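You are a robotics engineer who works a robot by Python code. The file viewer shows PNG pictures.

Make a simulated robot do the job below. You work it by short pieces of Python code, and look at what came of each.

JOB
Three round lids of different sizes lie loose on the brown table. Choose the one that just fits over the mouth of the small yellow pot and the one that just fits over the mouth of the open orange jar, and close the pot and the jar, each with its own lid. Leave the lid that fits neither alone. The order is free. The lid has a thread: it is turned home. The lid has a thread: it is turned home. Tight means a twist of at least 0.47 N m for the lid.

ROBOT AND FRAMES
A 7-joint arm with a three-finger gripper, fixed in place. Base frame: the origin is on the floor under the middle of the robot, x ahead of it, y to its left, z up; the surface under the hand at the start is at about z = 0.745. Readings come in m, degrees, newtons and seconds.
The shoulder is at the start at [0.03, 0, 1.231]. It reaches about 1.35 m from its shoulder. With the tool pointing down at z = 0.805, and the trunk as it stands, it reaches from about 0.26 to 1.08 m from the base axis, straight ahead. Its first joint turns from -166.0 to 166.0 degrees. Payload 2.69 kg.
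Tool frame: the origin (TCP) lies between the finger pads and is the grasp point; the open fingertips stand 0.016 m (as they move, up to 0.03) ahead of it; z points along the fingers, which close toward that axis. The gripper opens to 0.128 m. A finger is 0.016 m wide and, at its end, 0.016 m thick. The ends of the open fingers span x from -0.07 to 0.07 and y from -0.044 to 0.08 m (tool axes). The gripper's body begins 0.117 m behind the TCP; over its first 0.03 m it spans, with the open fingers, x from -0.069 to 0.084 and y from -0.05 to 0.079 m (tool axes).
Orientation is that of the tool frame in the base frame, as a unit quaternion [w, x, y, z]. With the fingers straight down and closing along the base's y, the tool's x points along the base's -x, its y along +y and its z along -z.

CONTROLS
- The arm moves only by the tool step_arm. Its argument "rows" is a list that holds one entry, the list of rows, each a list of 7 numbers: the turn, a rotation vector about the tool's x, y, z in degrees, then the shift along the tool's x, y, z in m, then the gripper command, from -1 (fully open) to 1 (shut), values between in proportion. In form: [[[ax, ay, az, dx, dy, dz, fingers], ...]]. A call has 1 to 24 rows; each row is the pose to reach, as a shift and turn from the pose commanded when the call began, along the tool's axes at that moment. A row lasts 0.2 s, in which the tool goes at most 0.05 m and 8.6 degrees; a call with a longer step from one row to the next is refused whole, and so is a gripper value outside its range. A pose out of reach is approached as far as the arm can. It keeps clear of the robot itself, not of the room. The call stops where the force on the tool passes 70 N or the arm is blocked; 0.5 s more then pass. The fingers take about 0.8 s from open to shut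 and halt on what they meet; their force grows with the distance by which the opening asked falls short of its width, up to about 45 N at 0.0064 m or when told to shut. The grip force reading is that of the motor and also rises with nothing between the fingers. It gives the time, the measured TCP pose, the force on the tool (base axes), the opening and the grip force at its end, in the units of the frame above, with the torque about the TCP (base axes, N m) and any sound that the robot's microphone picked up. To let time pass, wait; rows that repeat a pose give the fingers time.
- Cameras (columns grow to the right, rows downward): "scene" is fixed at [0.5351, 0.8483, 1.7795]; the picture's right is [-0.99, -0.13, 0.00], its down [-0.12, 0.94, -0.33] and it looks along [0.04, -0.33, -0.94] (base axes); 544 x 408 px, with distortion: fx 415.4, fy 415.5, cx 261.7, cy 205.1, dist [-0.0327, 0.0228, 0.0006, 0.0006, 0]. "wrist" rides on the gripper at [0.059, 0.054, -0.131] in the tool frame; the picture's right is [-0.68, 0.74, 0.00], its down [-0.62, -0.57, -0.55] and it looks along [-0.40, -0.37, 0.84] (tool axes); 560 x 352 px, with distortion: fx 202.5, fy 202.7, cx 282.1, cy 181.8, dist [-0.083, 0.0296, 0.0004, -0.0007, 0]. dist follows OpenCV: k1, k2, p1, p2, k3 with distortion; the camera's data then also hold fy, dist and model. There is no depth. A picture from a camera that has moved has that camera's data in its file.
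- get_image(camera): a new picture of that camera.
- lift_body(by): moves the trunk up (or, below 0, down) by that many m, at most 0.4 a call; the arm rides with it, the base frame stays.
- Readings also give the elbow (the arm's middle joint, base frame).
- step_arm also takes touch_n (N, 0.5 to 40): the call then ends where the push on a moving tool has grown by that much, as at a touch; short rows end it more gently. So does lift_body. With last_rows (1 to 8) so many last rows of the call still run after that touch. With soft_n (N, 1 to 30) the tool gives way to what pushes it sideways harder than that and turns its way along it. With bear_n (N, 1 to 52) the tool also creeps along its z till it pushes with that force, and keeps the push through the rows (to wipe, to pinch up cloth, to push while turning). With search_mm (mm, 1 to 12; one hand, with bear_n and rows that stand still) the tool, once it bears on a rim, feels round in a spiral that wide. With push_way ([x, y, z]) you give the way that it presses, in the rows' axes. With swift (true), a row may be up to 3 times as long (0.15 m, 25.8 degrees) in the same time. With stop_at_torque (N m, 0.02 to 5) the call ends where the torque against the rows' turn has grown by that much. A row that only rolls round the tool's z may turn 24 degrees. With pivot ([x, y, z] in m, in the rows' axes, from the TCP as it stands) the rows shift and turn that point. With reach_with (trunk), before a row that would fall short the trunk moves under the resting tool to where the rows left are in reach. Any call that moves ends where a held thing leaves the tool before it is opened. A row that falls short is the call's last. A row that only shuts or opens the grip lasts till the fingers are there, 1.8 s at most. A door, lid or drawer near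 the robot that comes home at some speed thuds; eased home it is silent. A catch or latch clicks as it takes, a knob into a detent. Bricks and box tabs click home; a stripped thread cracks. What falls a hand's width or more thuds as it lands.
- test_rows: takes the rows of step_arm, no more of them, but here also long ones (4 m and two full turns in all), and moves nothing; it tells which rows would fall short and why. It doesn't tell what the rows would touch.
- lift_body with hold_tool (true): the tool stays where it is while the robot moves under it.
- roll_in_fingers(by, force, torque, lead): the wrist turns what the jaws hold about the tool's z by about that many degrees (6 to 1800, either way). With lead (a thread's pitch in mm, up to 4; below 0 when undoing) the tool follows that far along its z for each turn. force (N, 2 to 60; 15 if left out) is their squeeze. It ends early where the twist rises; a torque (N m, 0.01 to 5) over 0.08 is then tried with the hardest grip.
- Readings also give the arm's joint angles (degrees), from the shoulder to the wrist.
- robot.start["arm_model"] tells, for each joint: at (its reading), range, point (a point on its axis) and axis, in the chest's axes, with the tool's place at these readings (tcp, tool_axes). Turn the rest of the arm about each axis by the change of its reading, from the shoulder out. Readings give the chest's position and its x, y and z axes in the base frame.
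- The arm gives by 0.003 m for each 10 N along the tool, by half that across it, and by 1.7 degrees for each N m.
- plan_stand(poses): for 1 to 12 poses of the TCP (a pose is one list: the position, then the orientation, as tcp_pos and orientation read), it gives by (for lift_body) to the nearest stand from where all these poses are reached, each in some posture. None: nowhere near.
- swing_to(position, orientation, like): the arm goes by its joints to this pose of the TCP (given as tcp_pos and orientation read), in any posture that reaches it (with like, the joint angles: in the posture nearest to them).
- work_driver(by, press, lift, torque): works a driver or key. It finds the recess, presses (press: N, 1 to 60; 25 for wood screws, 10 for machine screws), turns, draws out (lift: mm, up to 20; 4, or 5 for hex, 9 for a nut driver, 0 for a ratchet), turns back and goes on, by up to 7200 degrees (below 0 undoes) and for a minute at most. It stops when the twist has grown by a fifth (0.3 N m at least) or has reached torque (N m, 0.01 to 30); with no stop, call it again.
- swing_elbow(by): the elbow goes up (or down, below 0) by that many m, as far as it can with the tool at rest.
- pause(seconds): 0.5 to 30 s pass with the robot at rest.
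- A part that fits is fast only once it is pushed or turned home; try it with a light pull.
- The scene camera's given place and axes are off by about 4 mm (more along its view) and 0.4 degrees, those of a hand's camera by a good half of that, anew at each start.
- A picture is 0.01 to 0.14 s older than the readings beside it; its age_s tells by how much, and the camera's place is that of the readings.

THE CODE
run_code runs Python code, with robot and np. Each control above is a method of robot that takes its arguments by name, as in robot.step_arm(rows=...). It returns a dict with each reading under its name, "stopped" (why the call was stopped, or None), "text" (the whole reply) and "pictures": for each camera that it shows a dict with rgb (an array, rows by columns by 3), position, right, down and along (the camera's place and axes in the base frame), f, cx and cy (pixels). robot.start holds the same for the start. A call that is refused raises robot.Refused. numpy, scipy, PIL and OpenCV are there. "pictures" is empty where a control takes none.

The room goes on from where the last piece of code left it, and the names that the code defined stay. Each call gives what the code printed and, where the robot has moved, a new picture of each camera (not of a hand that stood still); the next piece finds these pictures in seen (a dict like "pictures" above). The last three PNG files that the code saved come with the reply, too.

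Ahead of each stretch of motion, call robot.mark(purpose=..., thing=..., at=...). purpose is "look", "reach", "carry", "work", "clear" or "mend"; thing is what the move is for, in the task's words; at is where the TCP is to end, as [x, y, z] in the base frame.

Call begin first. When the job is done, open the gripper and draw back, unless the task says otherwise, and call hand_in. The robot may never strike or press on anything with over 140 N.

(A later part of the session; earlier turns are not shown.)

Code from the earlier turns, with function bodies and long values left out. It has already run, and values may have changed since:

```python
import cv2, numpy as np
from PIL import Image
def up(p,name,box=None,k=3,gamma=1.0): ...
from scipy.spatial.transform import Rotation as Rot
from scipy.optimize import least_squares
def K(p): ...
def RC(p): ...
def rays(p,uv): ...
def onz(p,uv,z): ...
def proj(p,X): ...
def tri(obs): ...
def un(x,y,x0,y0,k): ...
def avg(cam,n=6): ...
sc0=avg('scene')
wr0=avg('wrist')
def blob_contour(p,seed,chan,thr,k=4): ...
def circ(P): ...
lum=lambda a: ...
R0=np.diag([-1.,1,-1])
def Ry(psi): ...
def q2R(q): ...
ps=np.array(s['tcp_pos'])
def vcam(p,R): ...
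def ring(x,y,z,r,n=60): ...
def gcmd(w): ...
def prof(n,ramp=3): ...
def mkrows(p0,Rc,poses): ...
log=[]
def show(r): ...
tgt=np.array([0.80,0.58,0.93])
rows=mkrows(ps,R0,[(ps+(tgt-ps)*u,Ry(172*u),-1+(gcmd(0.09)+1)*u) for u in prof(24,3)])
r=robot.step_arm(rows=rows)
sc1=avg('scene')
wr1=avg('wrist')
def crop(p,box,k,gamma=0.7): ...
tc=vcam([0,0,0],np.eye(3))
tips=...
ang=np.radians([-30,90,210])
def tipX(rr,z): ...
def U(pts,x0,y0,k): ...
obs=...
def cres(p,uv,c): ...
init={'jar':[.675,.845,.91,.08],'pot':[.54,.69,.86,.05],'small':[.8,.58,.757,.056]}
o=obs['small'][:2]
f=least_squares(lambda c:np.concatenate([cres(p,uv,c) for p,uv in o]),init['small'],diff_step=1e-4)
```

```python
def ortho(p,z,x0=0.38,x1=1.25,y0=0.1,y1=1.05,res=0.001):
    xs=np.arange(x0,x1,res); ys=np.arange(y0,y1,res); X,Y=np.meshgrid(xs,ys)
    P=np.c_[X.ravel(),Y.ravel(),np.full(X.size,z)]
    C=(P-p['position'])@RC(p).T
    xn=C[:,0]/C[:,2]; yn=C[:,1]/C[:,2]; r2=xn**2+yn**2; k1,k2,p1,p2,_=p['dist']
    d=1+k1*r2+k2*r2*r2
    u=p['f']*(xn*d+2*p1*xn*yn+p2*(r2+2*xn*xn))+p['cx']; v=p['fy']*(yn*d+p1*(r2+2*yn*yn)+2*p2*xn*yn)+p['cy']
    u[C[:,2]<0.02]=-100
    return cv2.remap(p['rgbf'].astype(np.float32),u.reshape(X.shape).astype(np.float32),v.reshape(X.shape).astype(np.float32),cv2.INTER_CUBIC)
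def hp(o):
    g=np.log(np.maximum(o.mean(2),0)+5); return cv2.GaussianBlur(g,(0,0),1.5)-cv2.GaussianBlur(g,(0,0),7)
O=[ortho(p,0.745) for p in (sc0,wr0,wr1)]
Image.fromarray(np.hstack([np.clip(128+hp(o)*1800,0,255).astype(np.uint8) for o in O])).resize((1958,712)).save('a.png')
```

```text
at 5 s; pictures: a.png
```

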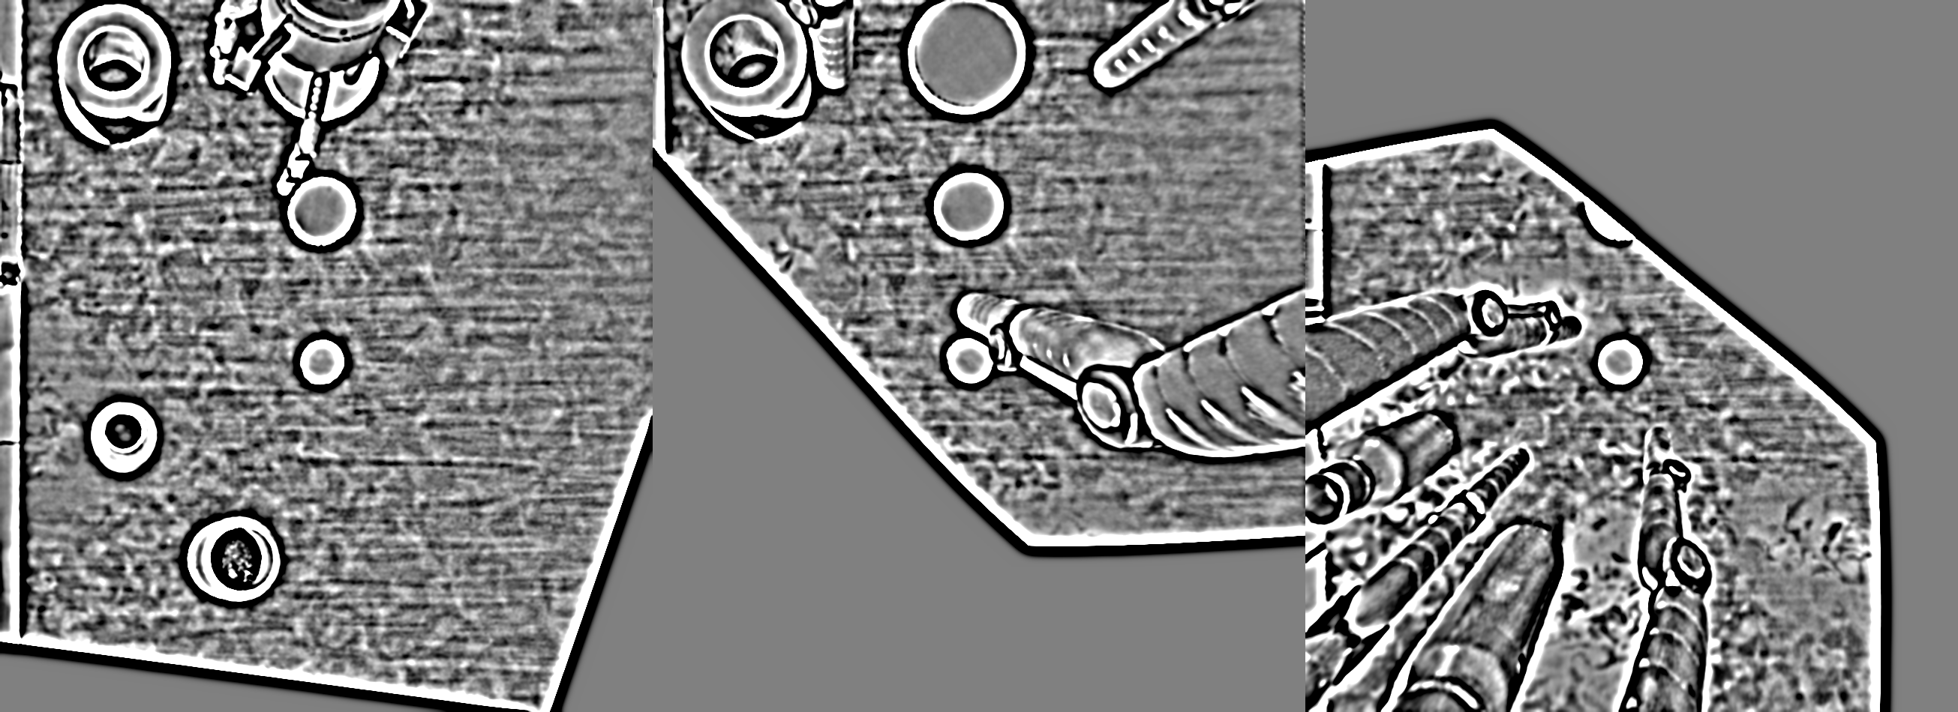

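```python
def feat(p,z):
    o=ortho(p,z); g=np.log(np.maximum(o[...,0],0)+5)
    gs=cv2.GaussianBlur(g,(0,0),1.2)
    h=gs-cv2.GaussianBlur(g,(0,0),6)
    ob=cv2.GaussianBlur(o,(0,0),1.5)+1
    bad=(np.abs(h)>0.12)|(ob[...,2]>ob[...,0]*1.0)|(ob[...,2]<ob[...,0]*0.5)|(ob.mean(2)<8)|(ob[...,0]>95)
    bad=cv2.dilate(bad.astype(np.uint8),np.ones((11,11),np.uint8))
    return h,bad
def match(pa,pb,z=0.745,W=24,S=13,step=24,thr=0.6):
    ha,ba=feat(pa,z); hb,bb=feat(pb,z); out=[]
    for y in range(W+S,ha.shape[0]-W-S,step):
        for x in range(W+S,ha.shape[1]-W-S,step):
            if ba[y-W:y+W+1,x-W:x+W+1].mean()>0.01 or bb[y-W:y+W+1,x-W:x+W+1].mean()>0.01: continue
            c=cv2.matchTemplate(hb[y-W-S:y+W+S+1,x-W-S:x+W+S+1],ha[y-W:y+W+1,x-W:x+W+1],cv2.TM_CCOEFF_NORMED)
            j,i=np.unravel_index(c.argmax(),c.shape)
            if c[j,i]<thr or min(i,j)==0 or max(i,j)==2*S: continue
            dx=i-S+.5*(c[j,i-1]-c[j,i+1])/(c[j,i-1]-2*c[j,i]+c[j,i+1]); dy=j-S+.5*(c[j-1,i]-c[j+1,i])/(c[j-1,i]-2*c[j,i]+c[j+1,i])
            A=[.38+x*.001,.1+y*.001,z];B=[.38+(x+dx)*.001,.1+(y+dy)*.001,z]
            out.append([*proj(pa,A)[0],*proj(pb,B)[0],c[j,i],dx,dy])
    return np.array(out)
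views={'sc0':sc0,'wr0':wr0,'wr1':wr1,'sc1':sc1}
M={}
for a,b in [('wr0','sc0'),('wr1','sc0'),('wr0','wr1')]:
    M[a,b]=match(views[a],views[b]); m=M[a,b]; print(a,b,len(m),np.median(m[:,4:],0),m[:,4:].std(0))
def corr(p,d):
    c=dict(p); Mx=RC(p); Mx=Rot.from_matrix(Mx).as_matrix(); c['position']=np.array(p['position'])+Mx.T@(d[3:6]*1e-3)
    M2=Rot.from_rotvec(d[:3],degrees=True).as_matrix()@Mx; c.update(right=M2[0],down=M2[1],along=M2[2]); return c
def BA(zprior=(0.745,0.005)):
    wn=[k for k in views if k.startswith('wr')]; tw=list(tips)
    def cams(x):
        C={k:corr(views[k],x[:6]) for k in views if k.startswith('sc')}
        for i,k in enumerate(wn): C[k]=corr(views[k],x[6:12]+x[13+6*i:19+6*i])
        return C
    n0=13+6*len(wn)
    def res(x):
        C=cams(x); z=0.745+x[12]*1e-3; out=[]
        for (a,b),m in M.items():
            if len(m): out.append(((onz(C[a],m[:,:2],z)-onz(C[b],m[:,2:4],z))[:,:2]/0.0008).ravel())
        t=corr(tc,x[6:12])
        for i,w in enumerate(tw): out.append((proj(t,tipX(w/2+.008+x[-1]*1e-3,x[n0+i]*1e-3))-tips[w]).ravel()/0.5)
        out+= [x[:3]/.4,x[3:6]/[4,4,8],x[6:9]/.25,x[9:12]/[2.3,2.3,4],[(z-zprior[0])/zprior[1]],[x[-1]/1.]]
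        for i in range(len(wn)): out.append(x[13+6*i:19+6*i]/[.1,.1,.1,.4,.4,.4])
        return np.concatenate(out)
    x0=np.zeros(n0+len(tw)+1); x0[n0:-1]=15
    f=least_squares(res,x0,loss='soft_l1'); sd=np.sqrt(np.diag(np.linalg.inv(f.jac.T@f.jac)))
    print('scene',f.x[:6],sd[:6]);print('wrist',f.x[6:12],sd[6:12]);print('table',745+f.x[12],sd[12]);print('tips',tw,f.x[n0:],'rms',np.sqrt(np.mean(f.fun**2)),np.median(np.abs(f.fun)))
    print(f.x[13:n0].reshape(-1,6))
    return f.x,cams(f.x)
X,C=BA()
nameof={id(v):k for k,v in views.items()}
for k,o in obs.items():
    f=least_squares(lambda c:np.concatenate([cres(C[nameof[id(p)]],uv,c) for p,uv in o]),init[k],diff_step=1e-4); print(k,f.x,f.fun.round(1))
```

```text
wr0 sc0 181 [0.8384 9.4901 9.8208] [0.0632 1.6239 1.1686]
wr1 sc0 132 [0.8364 2.7492 4.1931] [0.0868 2.2849 1.2489]
wr0 wr1 43 [0.8668 2.9489 2.6413] [0.0918 1.6806 0.7998]
scene [-0.3251 -0.3559 -0.1535 -0.391   0.8885  3.6093] [0.0674 0.0983 0.1479 1.8796 1.457  3.7073]
wrist [ 0.0965 -0.351   0.1791  0.7522  0.1911  1.1159] [0.0763 0.1128 0.1208 0.3545 1.5009 2.3076]
table 747.9601601536558 2.9241233068633705
tips [0.1281, 0.0899] [ 8.6107 18.9307 -0.2521] rms 0.8128783568845872 0.2738408923923671
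[[-0.0121  0.0194 -0.0656  0.0835  0.0423 -0.0085]
 [ 0.0191 -0.0891  0.0558  0.094  -0.0062  0.0387]]
jar [0.6735 0.8395 0.8948 0.0794] [ 0.5  0.4  0.3  0.2  0.1 -0.   0.1  0.1 -0.5 -0.6 -0.8 -0.3]
pot [0.5387 0.6853 0.8439 0.0494] [ 0.4  0.2  0.3  0.4 -0.2 -0.2  0.  -0.1 -0.4 -0.1 -0.2 -0.1]
small [0.7991 0.5788 0.7626 0.056 ] [-0.   0.2  0.  -0.  -0.2 -0.3  0.1 -0.1  0.3 -0.5 -0.5 -0.6  0.   0.1  0.4  0.5  0.5  0.2]
at 5 s; pictures: none, as the robot has not moved
```

```python
cmd={'p':tgt.copy(),'psi':172.,'g':gcmd(0.09)}
def go(p=None,psi=None,g=None,n=6,ramp=2,**kw):
    p0,s0,g0=cmd['p'].copy(),cmd['psi'],cmd['g']
    p=p0 if p is None else np.array(p,float); psi=s0 if psi is None else psi; g=g0 if g is None else g
    rows=mkrows(p0,Ry(s0),[(p0+(p-p0)*u,Ry(s0+(psi-s0)*u),min(1,max(-1,g0+(g-g0)*u))) for u in prof(n,ramp)])
    r=robot.step_arm(rows=rows,**kw); cmd.update(p=p,psi=psi,g=g); show(r); return r
r2=go([0.7993,0.5788,0.795],190,gcmd(0.074),n=6)
wr2=avg('wrist'); sc2=avg('scene'); views['wr2']=wr2
for a,b in [('wr2','sc0'),('wr2','wr1')]:
    M[a,b]=match(views[a],views[b]); m=M[a,b]; print(a,b,len(m),np.median(m[:,4:],0),m[:,4:].std(0))
X,C=BA()
up(wr2,'a.png',(190,90,370,240),8,0.6)
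```

```text
time_s: 7.2
tcp_pos: [0.7993, 0.5779, 0.7951]
orientation: [-0.001, 0.996, 0.088, -0.001]
force: [-0.2, 0.2, 0.2]
torque: [-0.02, 0.0, 0.01]
gripper_width: 0.0747
grasp_force: 0.0
joint angles: [-36.9, 64.3, 18.0, 44.3, 0.2, 53.5, -153.3]
elbow: [0.4524, 0.3177, 1.3419]
joints allow a turn about the tool's z of: [320.0, -20.0]
trunk travel left (down, up): [-0.178, 0.172]
chest position: [0.0003, 0.0003, 1.23]
chest axes: [[1.0, -0.0004, -0.0002], [0.0004, 1.0, -0.0002], [0.0002, 0.0002, 1.0]]
wr2 sc0 24 [0.8428 5.5976 4.8418] [0.0769 1.6628 1.4253]
wr2 wr1 42 [0.8362 0.3329 1.7691] [0.0926 0.6755 0.4277]
scene [-0.3532 -0.3429 -0.212   0.2028  1.5561  1.5436] [0.0654 0.0934 0.1446 1.7475 1.4346 3.2612]
wrist [ 0.0944 -0.3597  0.1689  0.6217  0.3775  0.8946] [0.0645 0.1005 0.1205 0.3032 1.4585 2.2079]
table 746.5311693569497 2.7592605439088396
tips [0.1281, 0.0899] [ 8.292  18.5956 -0.2811] rms 0.7900545141487268 0.28174844674578375
[[ 0.0049  0.0872 -0.0944 -0.1414  0.05    0.0727]
 [-0.0292 -0.0395  0.0173  0.218  -0.7795  0.1632]
 [ 0.0346  0.0174  0.0677 -1.4653  0.7656 -0.2136]]
at 7 s; pictures: scene, wrist, a.png
```

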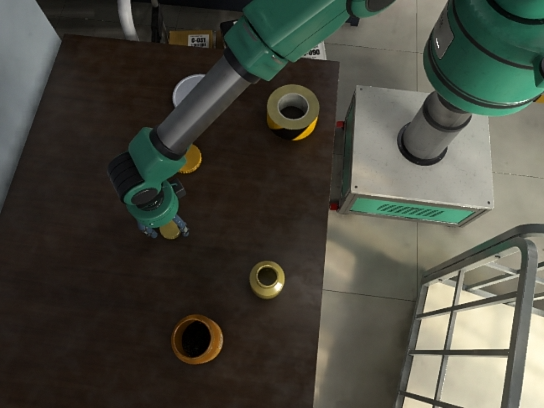

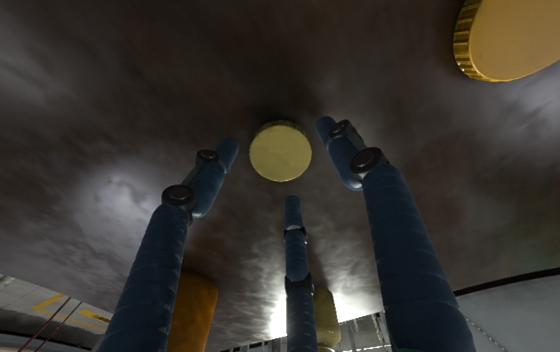

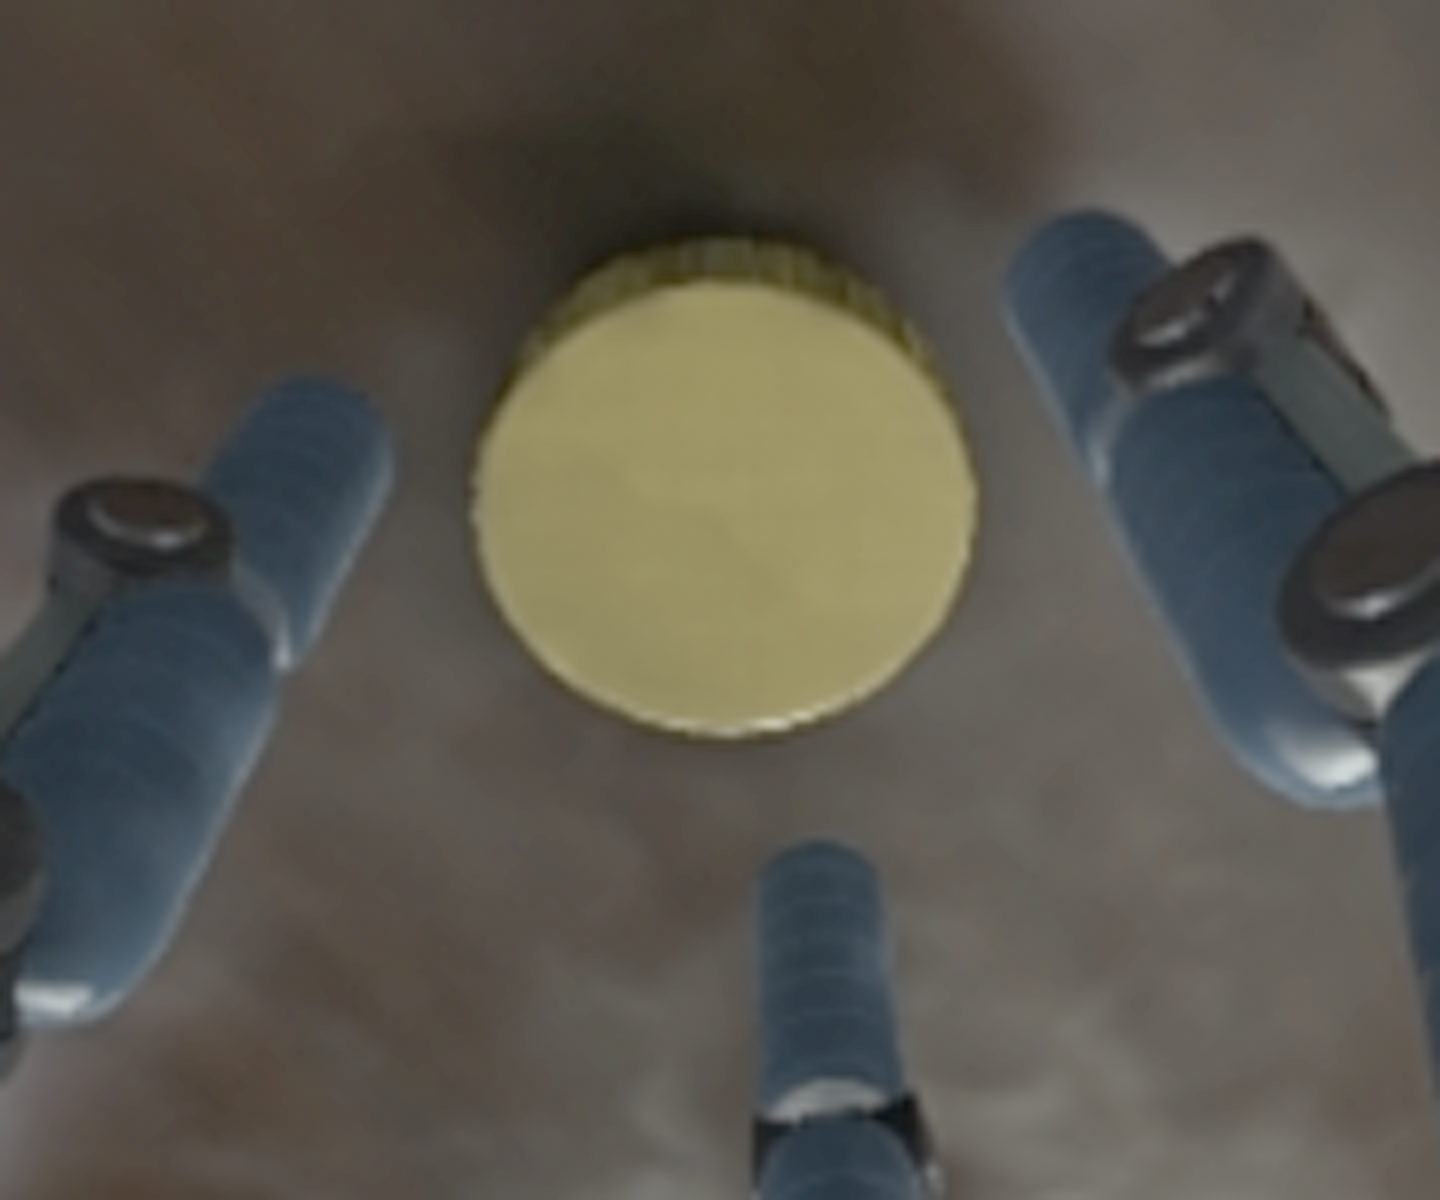

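```python
tips[0.0747]=[un(310,458,190,90,8),un(1090,297,190,90,8),un(820,905,190,90,8)]
X,C=BA()
T=corr(tc,X[6:12])
uv=U([(471,505),(978,500),(725,740),(725,277),(545,663),(905,663),(540,355),(905,352)],190,90,8)
for D in (0.055,0.056,0.057):
    f=least_squares(lambda c:cres(T,uv,[*c,D]),[0.001,0.001,.03],diff_step=1e-2); 
    g=least_squares(lambda c:cres(T,U([(725,236),(600,266),(850,268)],190,90,8),[*f.x[:2],c[0],D]),[.05],diff_step=1e-2)
    print(D,f.x,f.fun.round(1),g.x, np.array(r2['tcp_pos'])+q2R(r2['orientation'])@f.x)
```

```text
scene [-0.354  -0.3506 -0.2378  0.0136  1.602   1.7286] [0.0655 0.0921 0.1345 1.722  1.432  3.2574]
wrist [ 0.0962 -0.3474  0.1447  0.7099  0.3509  0.8478] [0.0643 0.0953 0.1101 0.2921 1.4583 2.2077]
table 746.6577699572385 2.768065462754278
tips [0.1281, 0.0899, 0.0747] [ 8.3477 18.6621 20.5113 -0.2221] rms 0.7883771164218424 0.280777956449714
[[ 0.0034  0.0918 -0.092  -0.1648  0.0457  0.0804]
 [-0.0307 -0.0368  0.0188  0.1947 -0.7534  0.1705]
 [ 0.0335  0.0196  0.0694 -1.4797  0.8223 -0.2292]]
0.055 [ 0.002  -0.0005  0.0305] [ 0.3  0.3  0.5  0.3 -0.3 -0.4 -0.3 -0.2] [0.0462] [0.8011 0.5788 0.7646]
0.056 [ 0.001  -0.0014  0.0334] [ 0.3  0.3  0.5  0.3 -0.3 -0.4 -0.3 -0.2] [0.0494] [0.7999 0.5795 0.7617]
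0.057 [-0.0001 -0.0024  0.0363] [ 0.3  0.3  0.5  0.3 -0.3 -0.4 -0.3 -0.2] [0.0527] [0.7987 0.5803 0.7588]
at 7 s; pictures: none, as the robot has not moved
```

```python
r=go([0.7998,0.5796,0.7765],n=4,touch_n=3)
if r['stopped'] is None:
    r3=robot.step_arm(rows=[[[0,0,0,0,0,0,1.0]]]); cmd['g']=1.0; show(r3)
    wr3=avg('wrist'); up(wr3,'a.png',(190,90,370,240),8,0.6)
```

```text
time_s: 8.7
tcp_pos: [0.7993, 0.5785, 0.7765]
orientation: [-0.001, 0.996, 0.087, -0.001]
force: [0.0, 0.2, -0.1]
torque: [0.0, 0.01, 0.0]
gripper_width: 0.0747
grasp_force: 0.0
joint angles: [-36.9, 66.0, 17.9, 43.2, 0.2, 53.0, -153.3]
elbow: [0.4541, 0.3192, 1.3278]
joints allow a turn about the tool's z of: [320.0, -20.0]
trunk travel left (down, up): [-0.178, 0.172]
chest position: [0.0001, 0.0001, 1.2299]
chest axes: [[1.0, -0.0004, -0.0001], [0.0004, 1.0, -0.0001], [0.0001, 0.0001, 1.0]]
time_s: 10.1
tcp_pos: [0.7996, 0.5789, 0.777]
orientation: [-0.001, 0.996, 0.087, -0.001]
force: [-0.5, -0.3, 0.8]
mean force: [-0.27, -0.12, 0.56]
torque: [0.02, -0.01, 0.04]
gripper_width: 0.0547
grasp_force: 44.7
joint angles: [-36.9, 66.1, 17.8, 43.1, 0.2, 53.1, -153.2]
elbow: [0.4541, 0.3192, 1.3278]
joints allow a turn about the tool's z of: [320.0, -20.0]
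trunk travel left (down, up): [-0.178, 0.172]
chest position: [0.0001, 0.0002, 1.2299]
chest axes: [[1.0, -0.0004, -0.0001], [0.0004, 1.0, -0.0001], [0.0001, 0.0001, 1.0]]
at 10 s; pictures: scene, wrist, a.png
```

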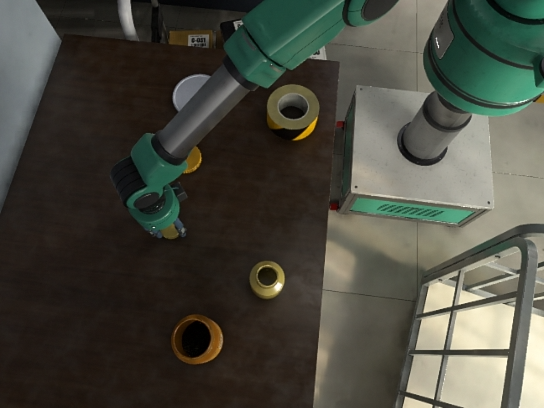

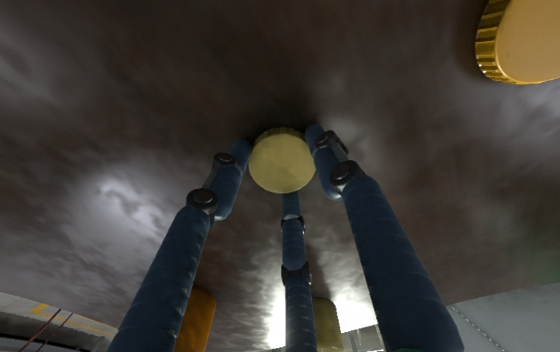

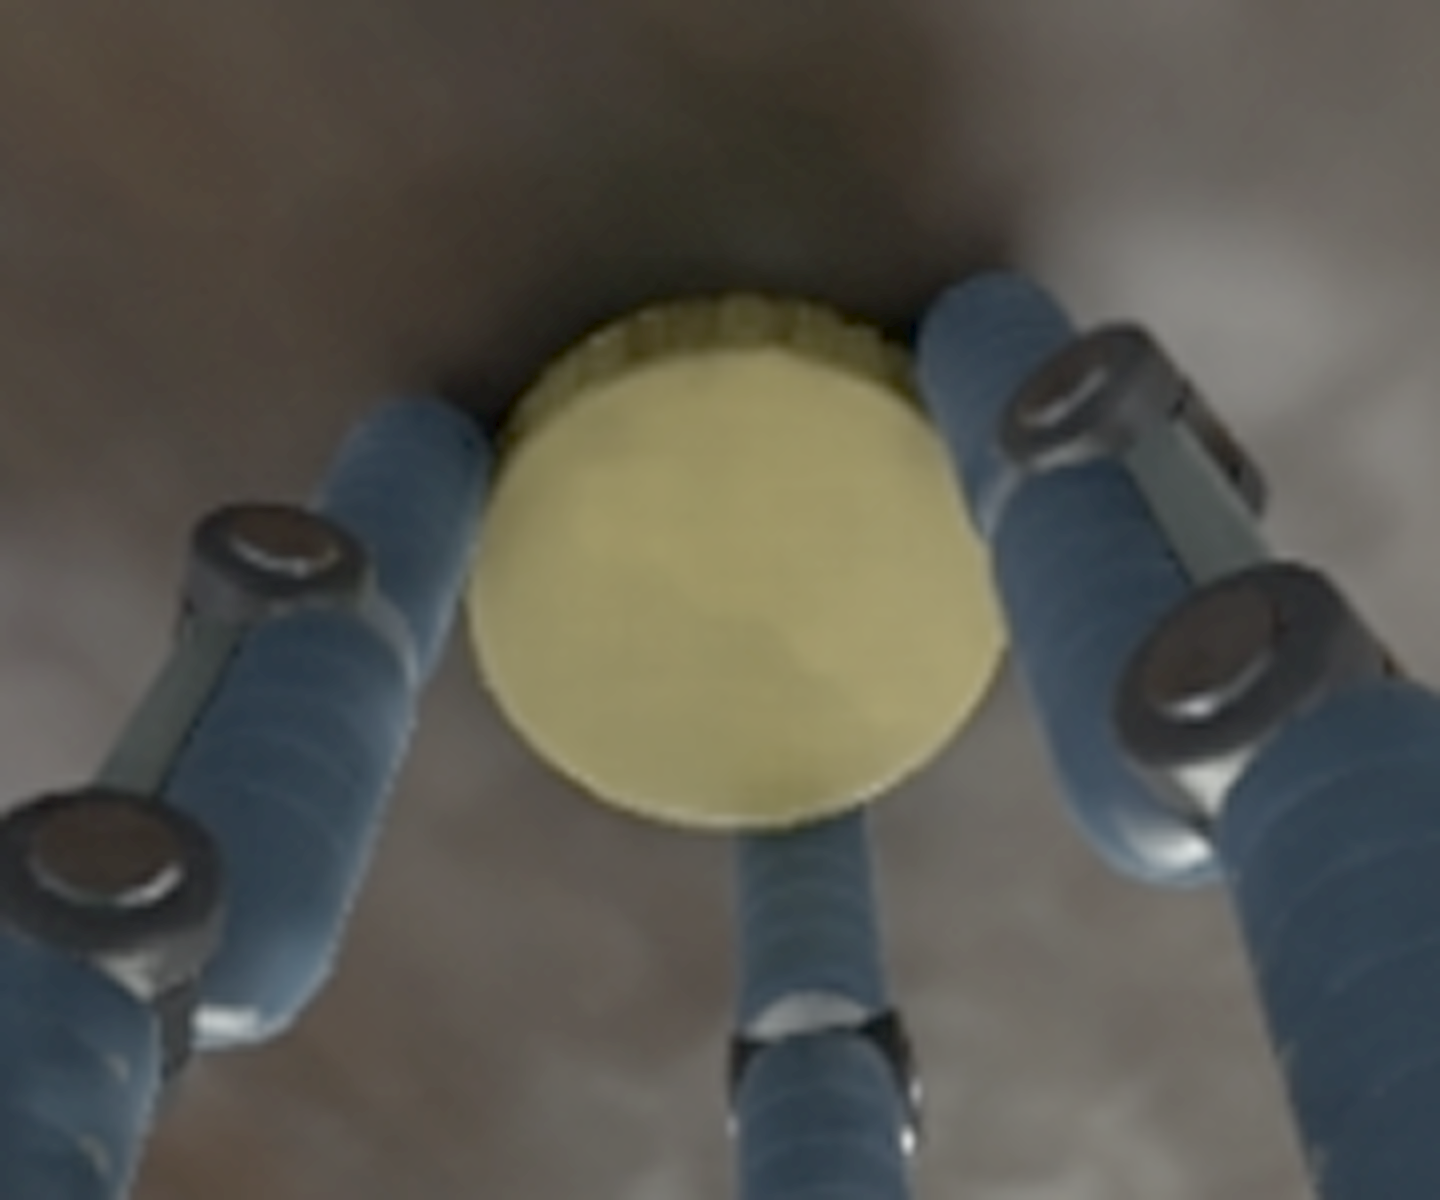

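```python
from scipy.special import comb
def curve(ctrl,psi=None,g=None,n=12,ramp=3,gspan=(0,1),pspan=(0,1),test=False,**kw):
    p0,s0,g0=cmd['p'].copy(),cmd['psi'],cmd['g']
    psi=s0 if psi is None else psi; g=g0 if g is None else g
    Pc=np.array([p0]+[np.array(c,float) for c in ctrl]); d=len(Pc)-1; t=np.linspace(0,1,400)
    B=sum(comb(d,i)*(t**i*(1-t)**(d-i))[:,None]*Pc[i] for i in range(d+1))
    L=np.r_[0,np.cumsum(np.linalg.norm(np.diff(B,axis=0),axis=1))]
    poses=[]
    sp=lambda u,s_:float(np.clip((u-s_[0])/(s_[1]-s_[0]),0,1))
    for u in prof(n,ramp):
        poses.append((np.array([np.interp(u*L[-1],L,B[:,k]) for k in range(3)]),Ry(s0+(psi-s0)*sp(u,pspan)),float(np.clip(g0+(g-g0)*sp(u,gspan),-1,1))))
    rows=mkrows(p0,Ry(s0),poses)
    if test:
        print(np.array([p[0] for p in poses])); print(robot.test_rows(rows=rows)['text']); return rows
    r=robot.step_arm(rows=rows,**kw); cmd.update(p=Pc[-1],psi=psi,g=g); show(r); return r
def refit(k,extra=[]):
    nameof={id(v):n for n,v in views.items()}
    o=obs[k]+extra
    f=least_squares(lambda c:np.concatenate([cres(C[nameof[id(p)]],uv,c) for p,uv in o]),init[k],diff_step=1e-4); print(k,f.x,f.fun.round(1)); return f.x
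pot=refit('pot'); jar=refit('jar')
robot.mark(purpose='carry',thing='small lid onto the yellow pot',at=[float(pot[0]),float(pot[1]),0.866])
r4=curve([[0.80,0.58,0.90],[0.68,0.63,0.99],[pot[0],pot[1],0.95]],psi=205,n=13)
wr4=avg('wrist'); sc4=avg('scene'); views['wr4']=wr4
up(wr4,'a.png',(200,70,370,220),8,0.7)
```

```text
pot [0.5386 0.6857 0.8428 0.0495] [ 0.4  0.3  0.3  0.4 -0.2 -0.2  0.  -0.1 -0.4 -0.1 -0.2 -0.1]
jar [0.6739 0.8401 0.8938 0.0796] [ 0.5  0.4  0.3  0.2  0.1 -0.   0.1  0.1 -0.5 -0.6 -0.8 -0.3]
time_s: 13.1
tcp_pos: [0.5393, 0.6871, 0.9497]
orientation: [0.0, 0.977, 0.214, -0.001]
force: [-0.2, 0.9, 0.0]
torque: [-0.01, 0.01, -0.02]
gripper_width: 0.0543
grasp_force: 44.4
joint angles: [-53.4, 38.5, 25.4, 66.8, 0.1, 49.4, -151.5]
elbow: [0.2863, 0.3528, 1.5259]
joints allow a turn about the tool's z of: [320.0, -20.0]
trunk travel left (down, up): [-0.178, 0.172]
chest position: [0.0001, 0.0003, 1.2299]
chest axes: [[1.0, -0.0004, -0.0001], [0.0004, 1.0, -0.0003], [0.0001, 0.0003, 1.0]]
at 13 s; pictures: scene, wrist, a.png
```

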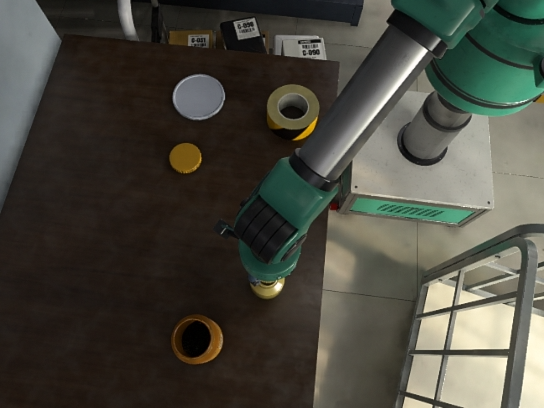

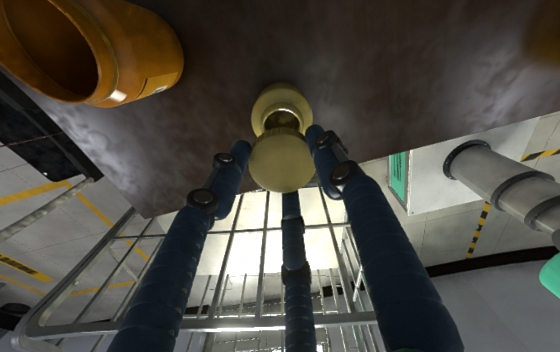

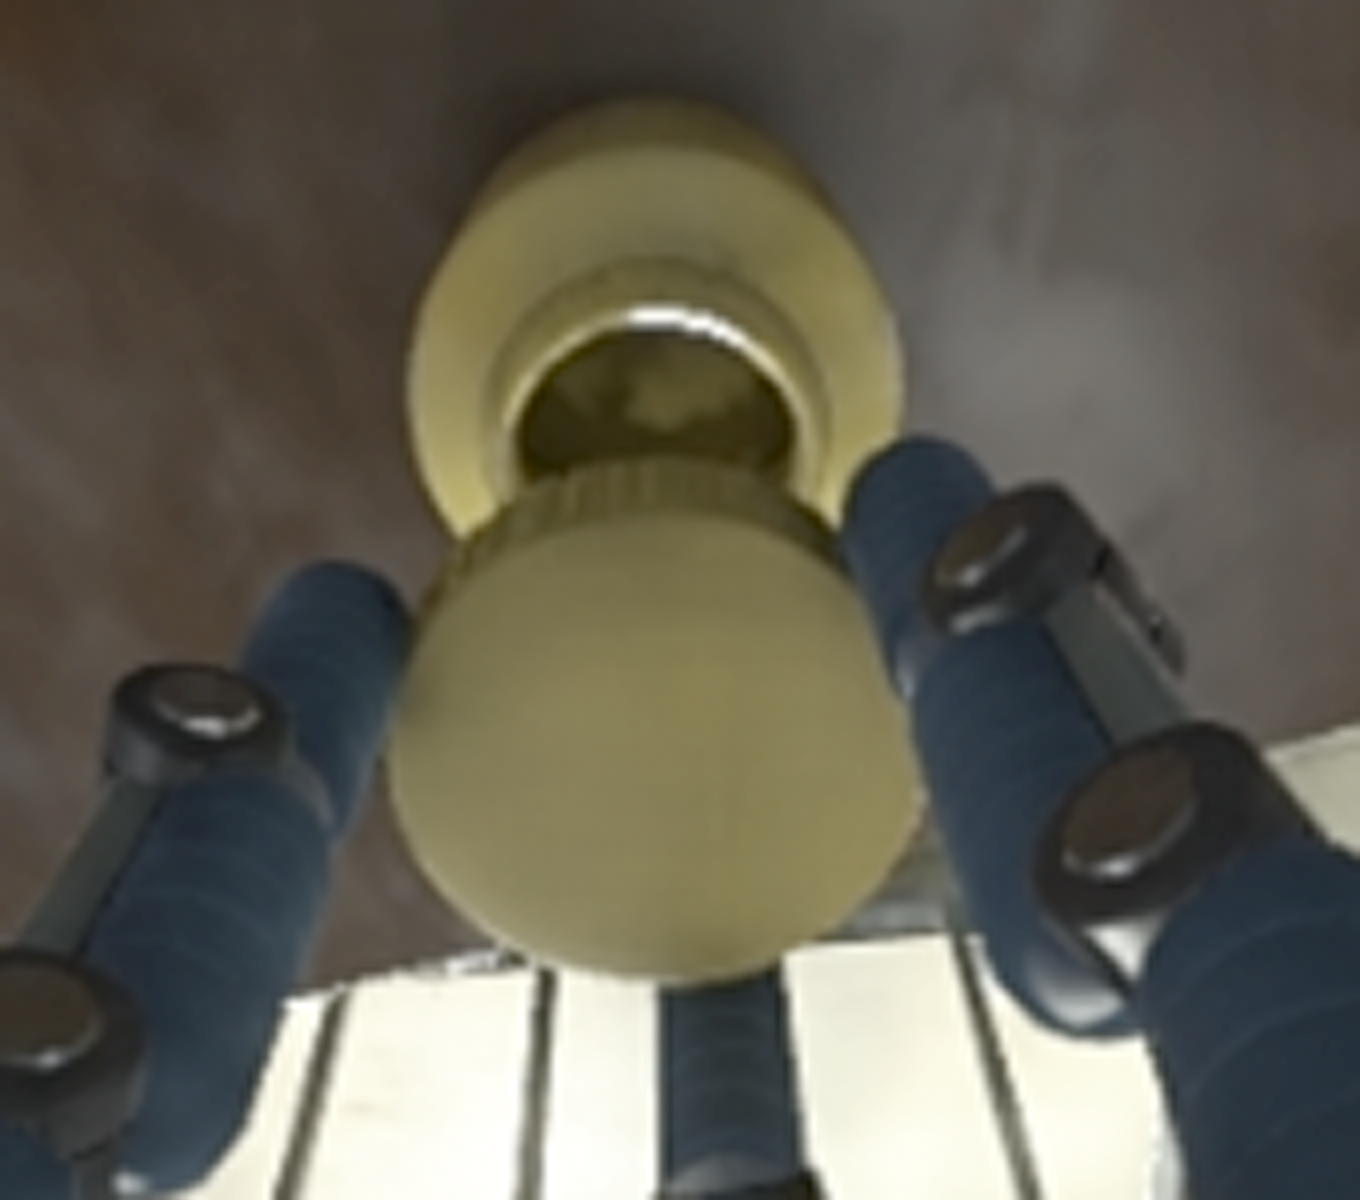

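```python
for a,b in [('wr4','sc0'),('wr4','wr1'),('wr4','wr0')]:
    m=match(views[a],views[b])
    if len(m)>4: M[a,b]=m; print(a,b,len(m),np.median(m[:,4:],0),m[:,4:].std(0))
X,C=BA((0.7455,0.001))
T=corr(tc,X[6:12])
pot=refit('pot'); jar=refit('jar')
lidtop=U([(386,745),(655,990),(660,508),(470,925),(845,922),(922,800),(470,582),(840,572)],200,70,8)
for D in (0.0555,0.056,0.0565):
    f=least_squares(lambda c:cres(T,lidtop,[c[0]-1,c[1]-1,c[2]-1,D]),[1,1,1.015],diff_step=1e-4); print('lid',D,f.x-1,f.fun.round(1))
inner=U([(517,455),(797,450),(657,328),(555,368),(760,365),(600,339),(715,338)],200,70,8)
W4=corr(wr4,X[6:12])
for z in (0.841,0.842,0.843,0.844): print(z,circ(onz(W4,inner,z)),circ(onz(C['wr4'],inner,z)))
def overlay(p,cam,rings,box,k,name,gamma=.7):
    im=crop(p,box,k,gamma).copy()
    for rg in rings:
        for u in proj(cam,rg): cv2.circle(im,tuple(((u-box[:2]+.5)*k-.5).round().astype(int).tolist()),2,(255,0,0),-1)
    Image.fromarray(im).save(name)
overlay(wr4,W4,[ring(*pot[:3],pot[3]/2),ring(*pot[:2],0.7455,.041)],(240,72,325,157),14,'a.png')
overlay(wr4,W4,[ring(*jar[:3],jar[3]/2),ring(*jar[:2],0.7455,.05)],(0,0,200,120),8,'b.png')
```

```text
wr4 sc0 63 [0.905  6.5556 4.3482] [0.0628 1.833  0.9179]
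wr4 wr1 14 [0.8934 1.6209 2.0979] [0.0918 0.3581 0.2792]
scene [-0.3414 -0.2978 -0.1227  1.4976  1.3412  1.4994] [0.0631 0.0846 0.1123 1.5433 1.1724 2.6924]
wrist [ 0.0749 -0.4021  0.2116  0.5423 -0.0797  1.3893] [0.063  0.086  0.0962 0.272  0.7755 1.0311]
table 745.6330668112441 0.9666850856117867
tips [0.1281, 0.0899, 0.0747] [ 9.2461 19.6114 21.4728 -0.1501] rms 0.754972759377257 0.2631118045178654
[[ 0.0296  0.0785 -0.0604 -0.43    0.1627 -0.0004]
 [-0.0094 -0.0452  0.0524  0.3669 -0.4813  0.2767]
 [ 0.049   0.0141  0.1009 -1.4026  1.0347 -0.0091]
 [-0.0771  0.0485 -0.0127 -0.1791 -0.2146 -0.2068]]
pot [0.5377 0.6854 0.8419 0.0496] [ 0.4  0.3  0.3  0.4 -0.2 -0.3  0.  -0.1 -0.4 -0.1 -0.2 -0.1]
jar [0.6728 0.8403 0.893  0.0797] [ 0.5  0.4  0.3  0.2  0.1 -0.   0.1  0.1 -0.5 -0.6 -0.8 -0.3]
lid 0.0555 [-0.0006 -0.0009  0.0161] [ 0.   0.1  0.4  0.2 -0.1 -0.1 -0.5  0.1]
lid 0.056 [-0.0011 -0.0014  0.0174] [ 0.   0.1  0.4  0.2 -0.1 -0.1 -0.5  0.1]
lid 0.0565 [-0.0016 -0.0019  0.0188] [ 0.   0.1  0.4  0.2 -0.1 -0.1 -0.5  0.1]
0.841 [0.5372 0.684  0.0425 0.0002] [0.5379 0.6842 0.0425 0.0002]
0.842 [0.5375 0.6839 0.0423 0.0002] [0.5382 0.6841 0.0423 0.0002]
0.843 [0.5379 0.6838 0.0422 0.0002] [0.5386 0.684  0.0422 0.0002]
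0.844 [0.5382 0.6837 0.042  0.0002] [0.5389 0.6839 0.042  0.0002]
at 13 s; pictures: a.png, b.png
```

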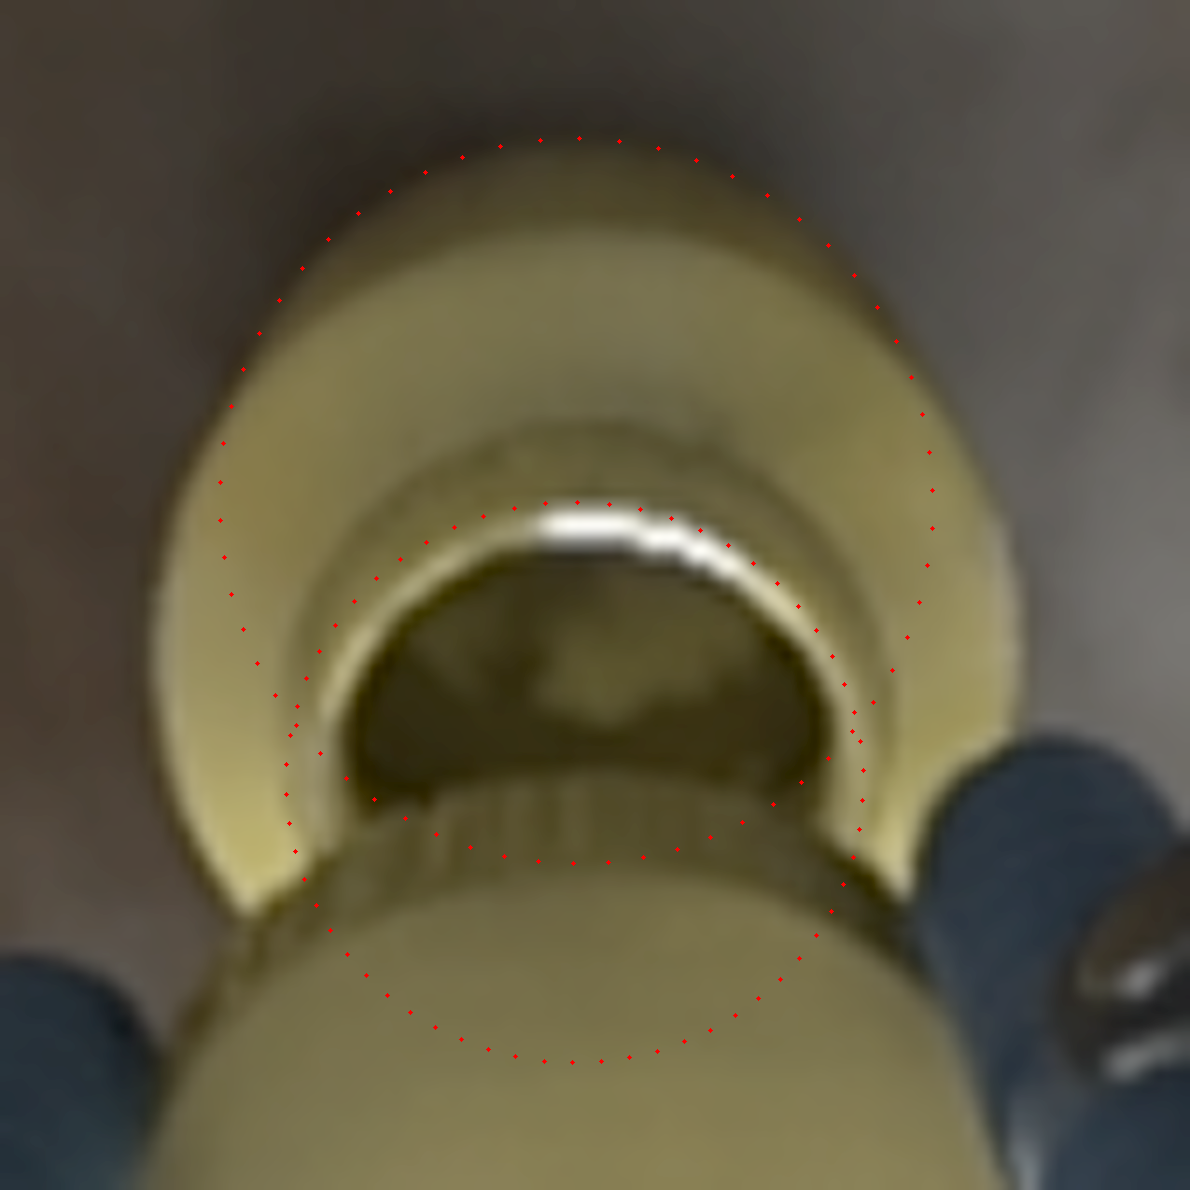

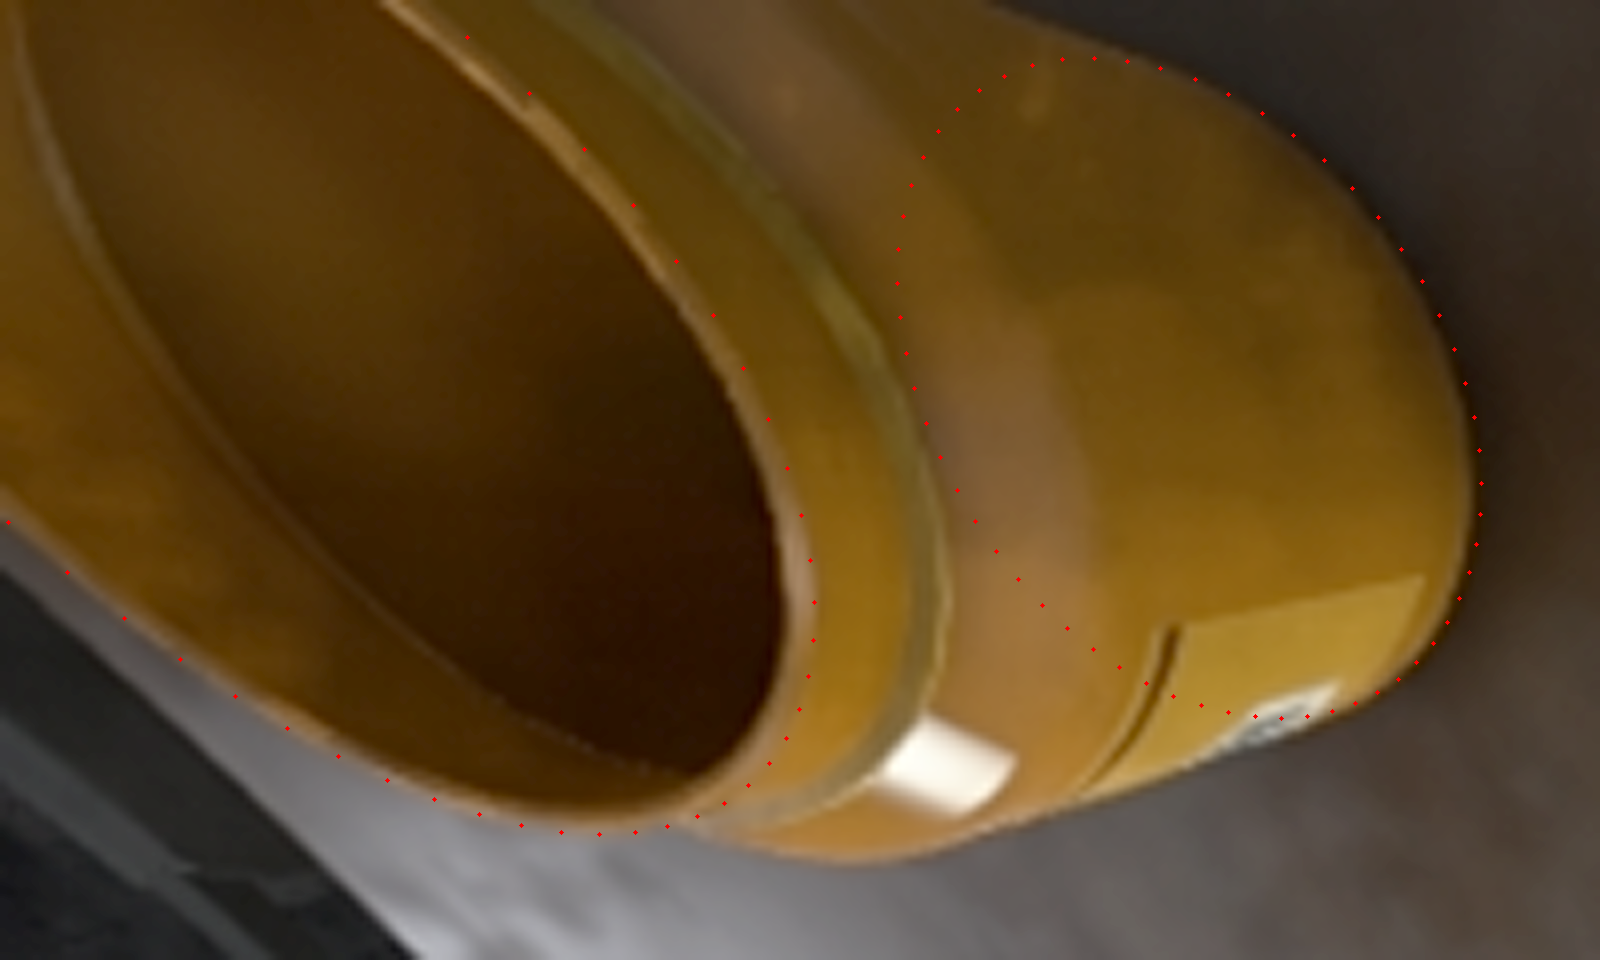

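```python
r5=go([0.5372,0.6835,0.879],n=5)
wr5=avg('wrist'); W5=corr(wr5,X[6:12])
sh=U([(153,650),(1022,650),(240,912),(185,480),(990,480),(178,800)],240,72,14)
shc=circ(onz(W4,sh,0.808)); print(shc)
overlay(wr5,W5,[ring(shc[0],shc[1],0.808,shc[2]/2),ring(0.5376,0.6842,0.7455,.041)],(225,85,340,200),11,'a.png',0.55)
```

```text
time_s: 14.6
tcp_pos: [0.5362, 0.6829, 0.878]
orientation: [0.0, 0.977, 0.214, -0.001]
force: [-0.4, -0.5, -0.7]
torque: [0.0, -0.03, 0.02]
gripper_width: 0.0543
grasp_force: 44.5
joint angles: [-53.4, 42.5, 27.1, 65.6, 0.1, 44.9, -151.5]
elbow: [0.3058, 0.373, 1.4875]
joints allow a turn about the tool's z of: [320.0, -20.0]
trunk travel left (down, up): [-0.178, 0.172]
chest position: [-0.0, 0.0002, 1.23]
chest axes: [[1.0, -0.0004, 0.0], [0.0004, 1.0, -0.0001], [0.0, 0.0001, 1.0]]
[0.5373 0.6843 0.0838 0.0001]
at 15 s; pictures: scene, wrist, a.png
```

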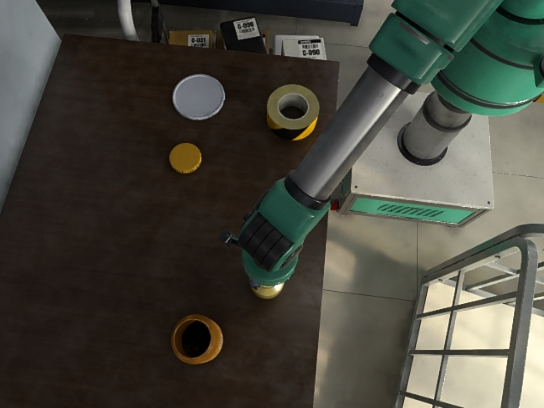

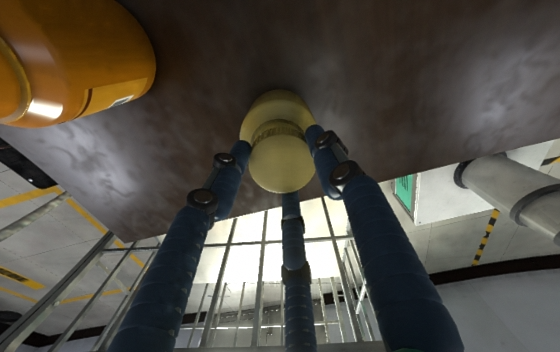

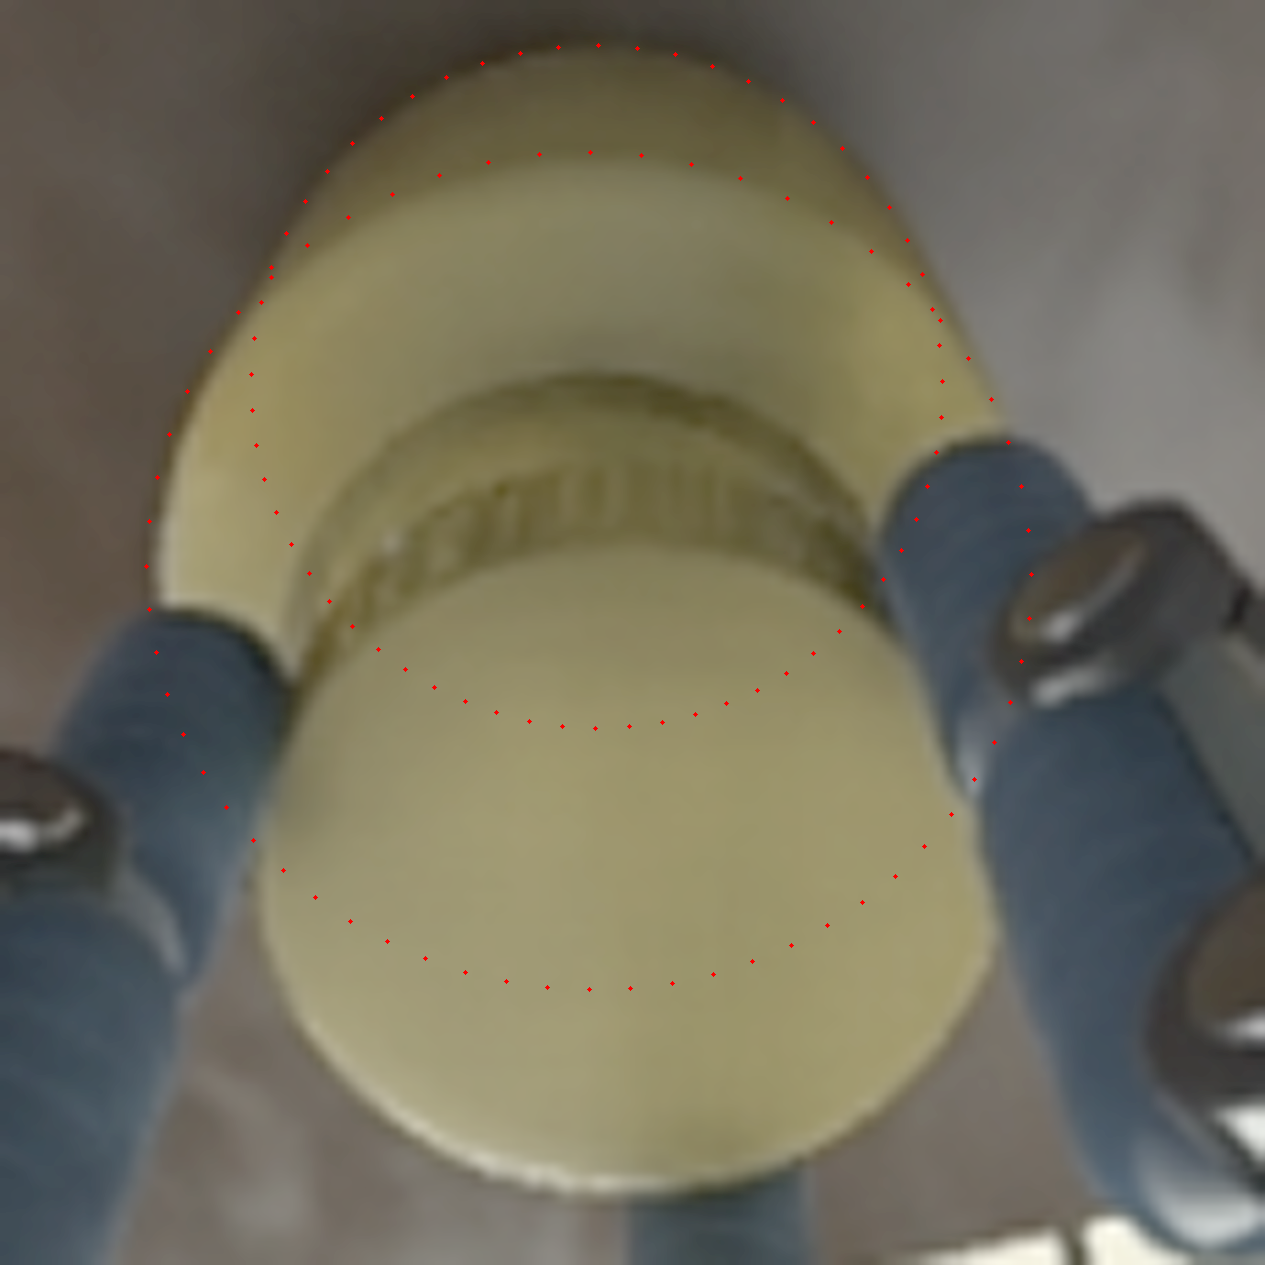

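```python
p0=cmd['p'].copy()
poses=[(np.array([0.5381,0.6843,z]),Ry(cmd['psi']),1.0) for z in np.arange(0.877,0.8565,-0.002)]
r6=robot.step_arm(rows=mkrows(p0,Ry(cmd['psi']),poses),touch_n=5); show(r6)
wr6=avg('wrist'); W6=corr(wr6,X[6:12])
overlay(wr6,W6,[ring(shc[0],shc[1],0.808,shc[2]/2),ring(0.5376,0.6842,0.7455,.041)],(225,85,340,200),11,'a.png',0.55)
```

```text
time_s: 15.9
tcp_pos: [0.5381, 0.685, 0.8747]
orientation: [-0.001, 0.977, 0.214, 0.0]
force: [-0.1, 0.1, 0.3]
torque: [0.04, 0.01, -0.01]
gripper_width: 0.0543
grasp_force: 44.3
joint angles: [-53.4, 43.0, 27.0, 65.2, 0.1, 44.7, -151.5]
elbow: [0.306, 0.3694, 1.4844]
joints allow a turn about the tool's z of: [320.0, -20.0]
trunk travel left (down, up): [-0.178, 0.172]
chest position: [0.0001, 0.0002, 1.2299]
chest axes: [[1.0, -0.0004, -0.0001], [0.0004, 1.0, -0.0002], [0.0001, 0.0002, 1.0]]
stopped in row 4: the force on the tool changed by as much as was asked; the commanded pose now lies on the row's line, as far along as the tool got
at 16 s; pictures: scene, wrist, a.png
```

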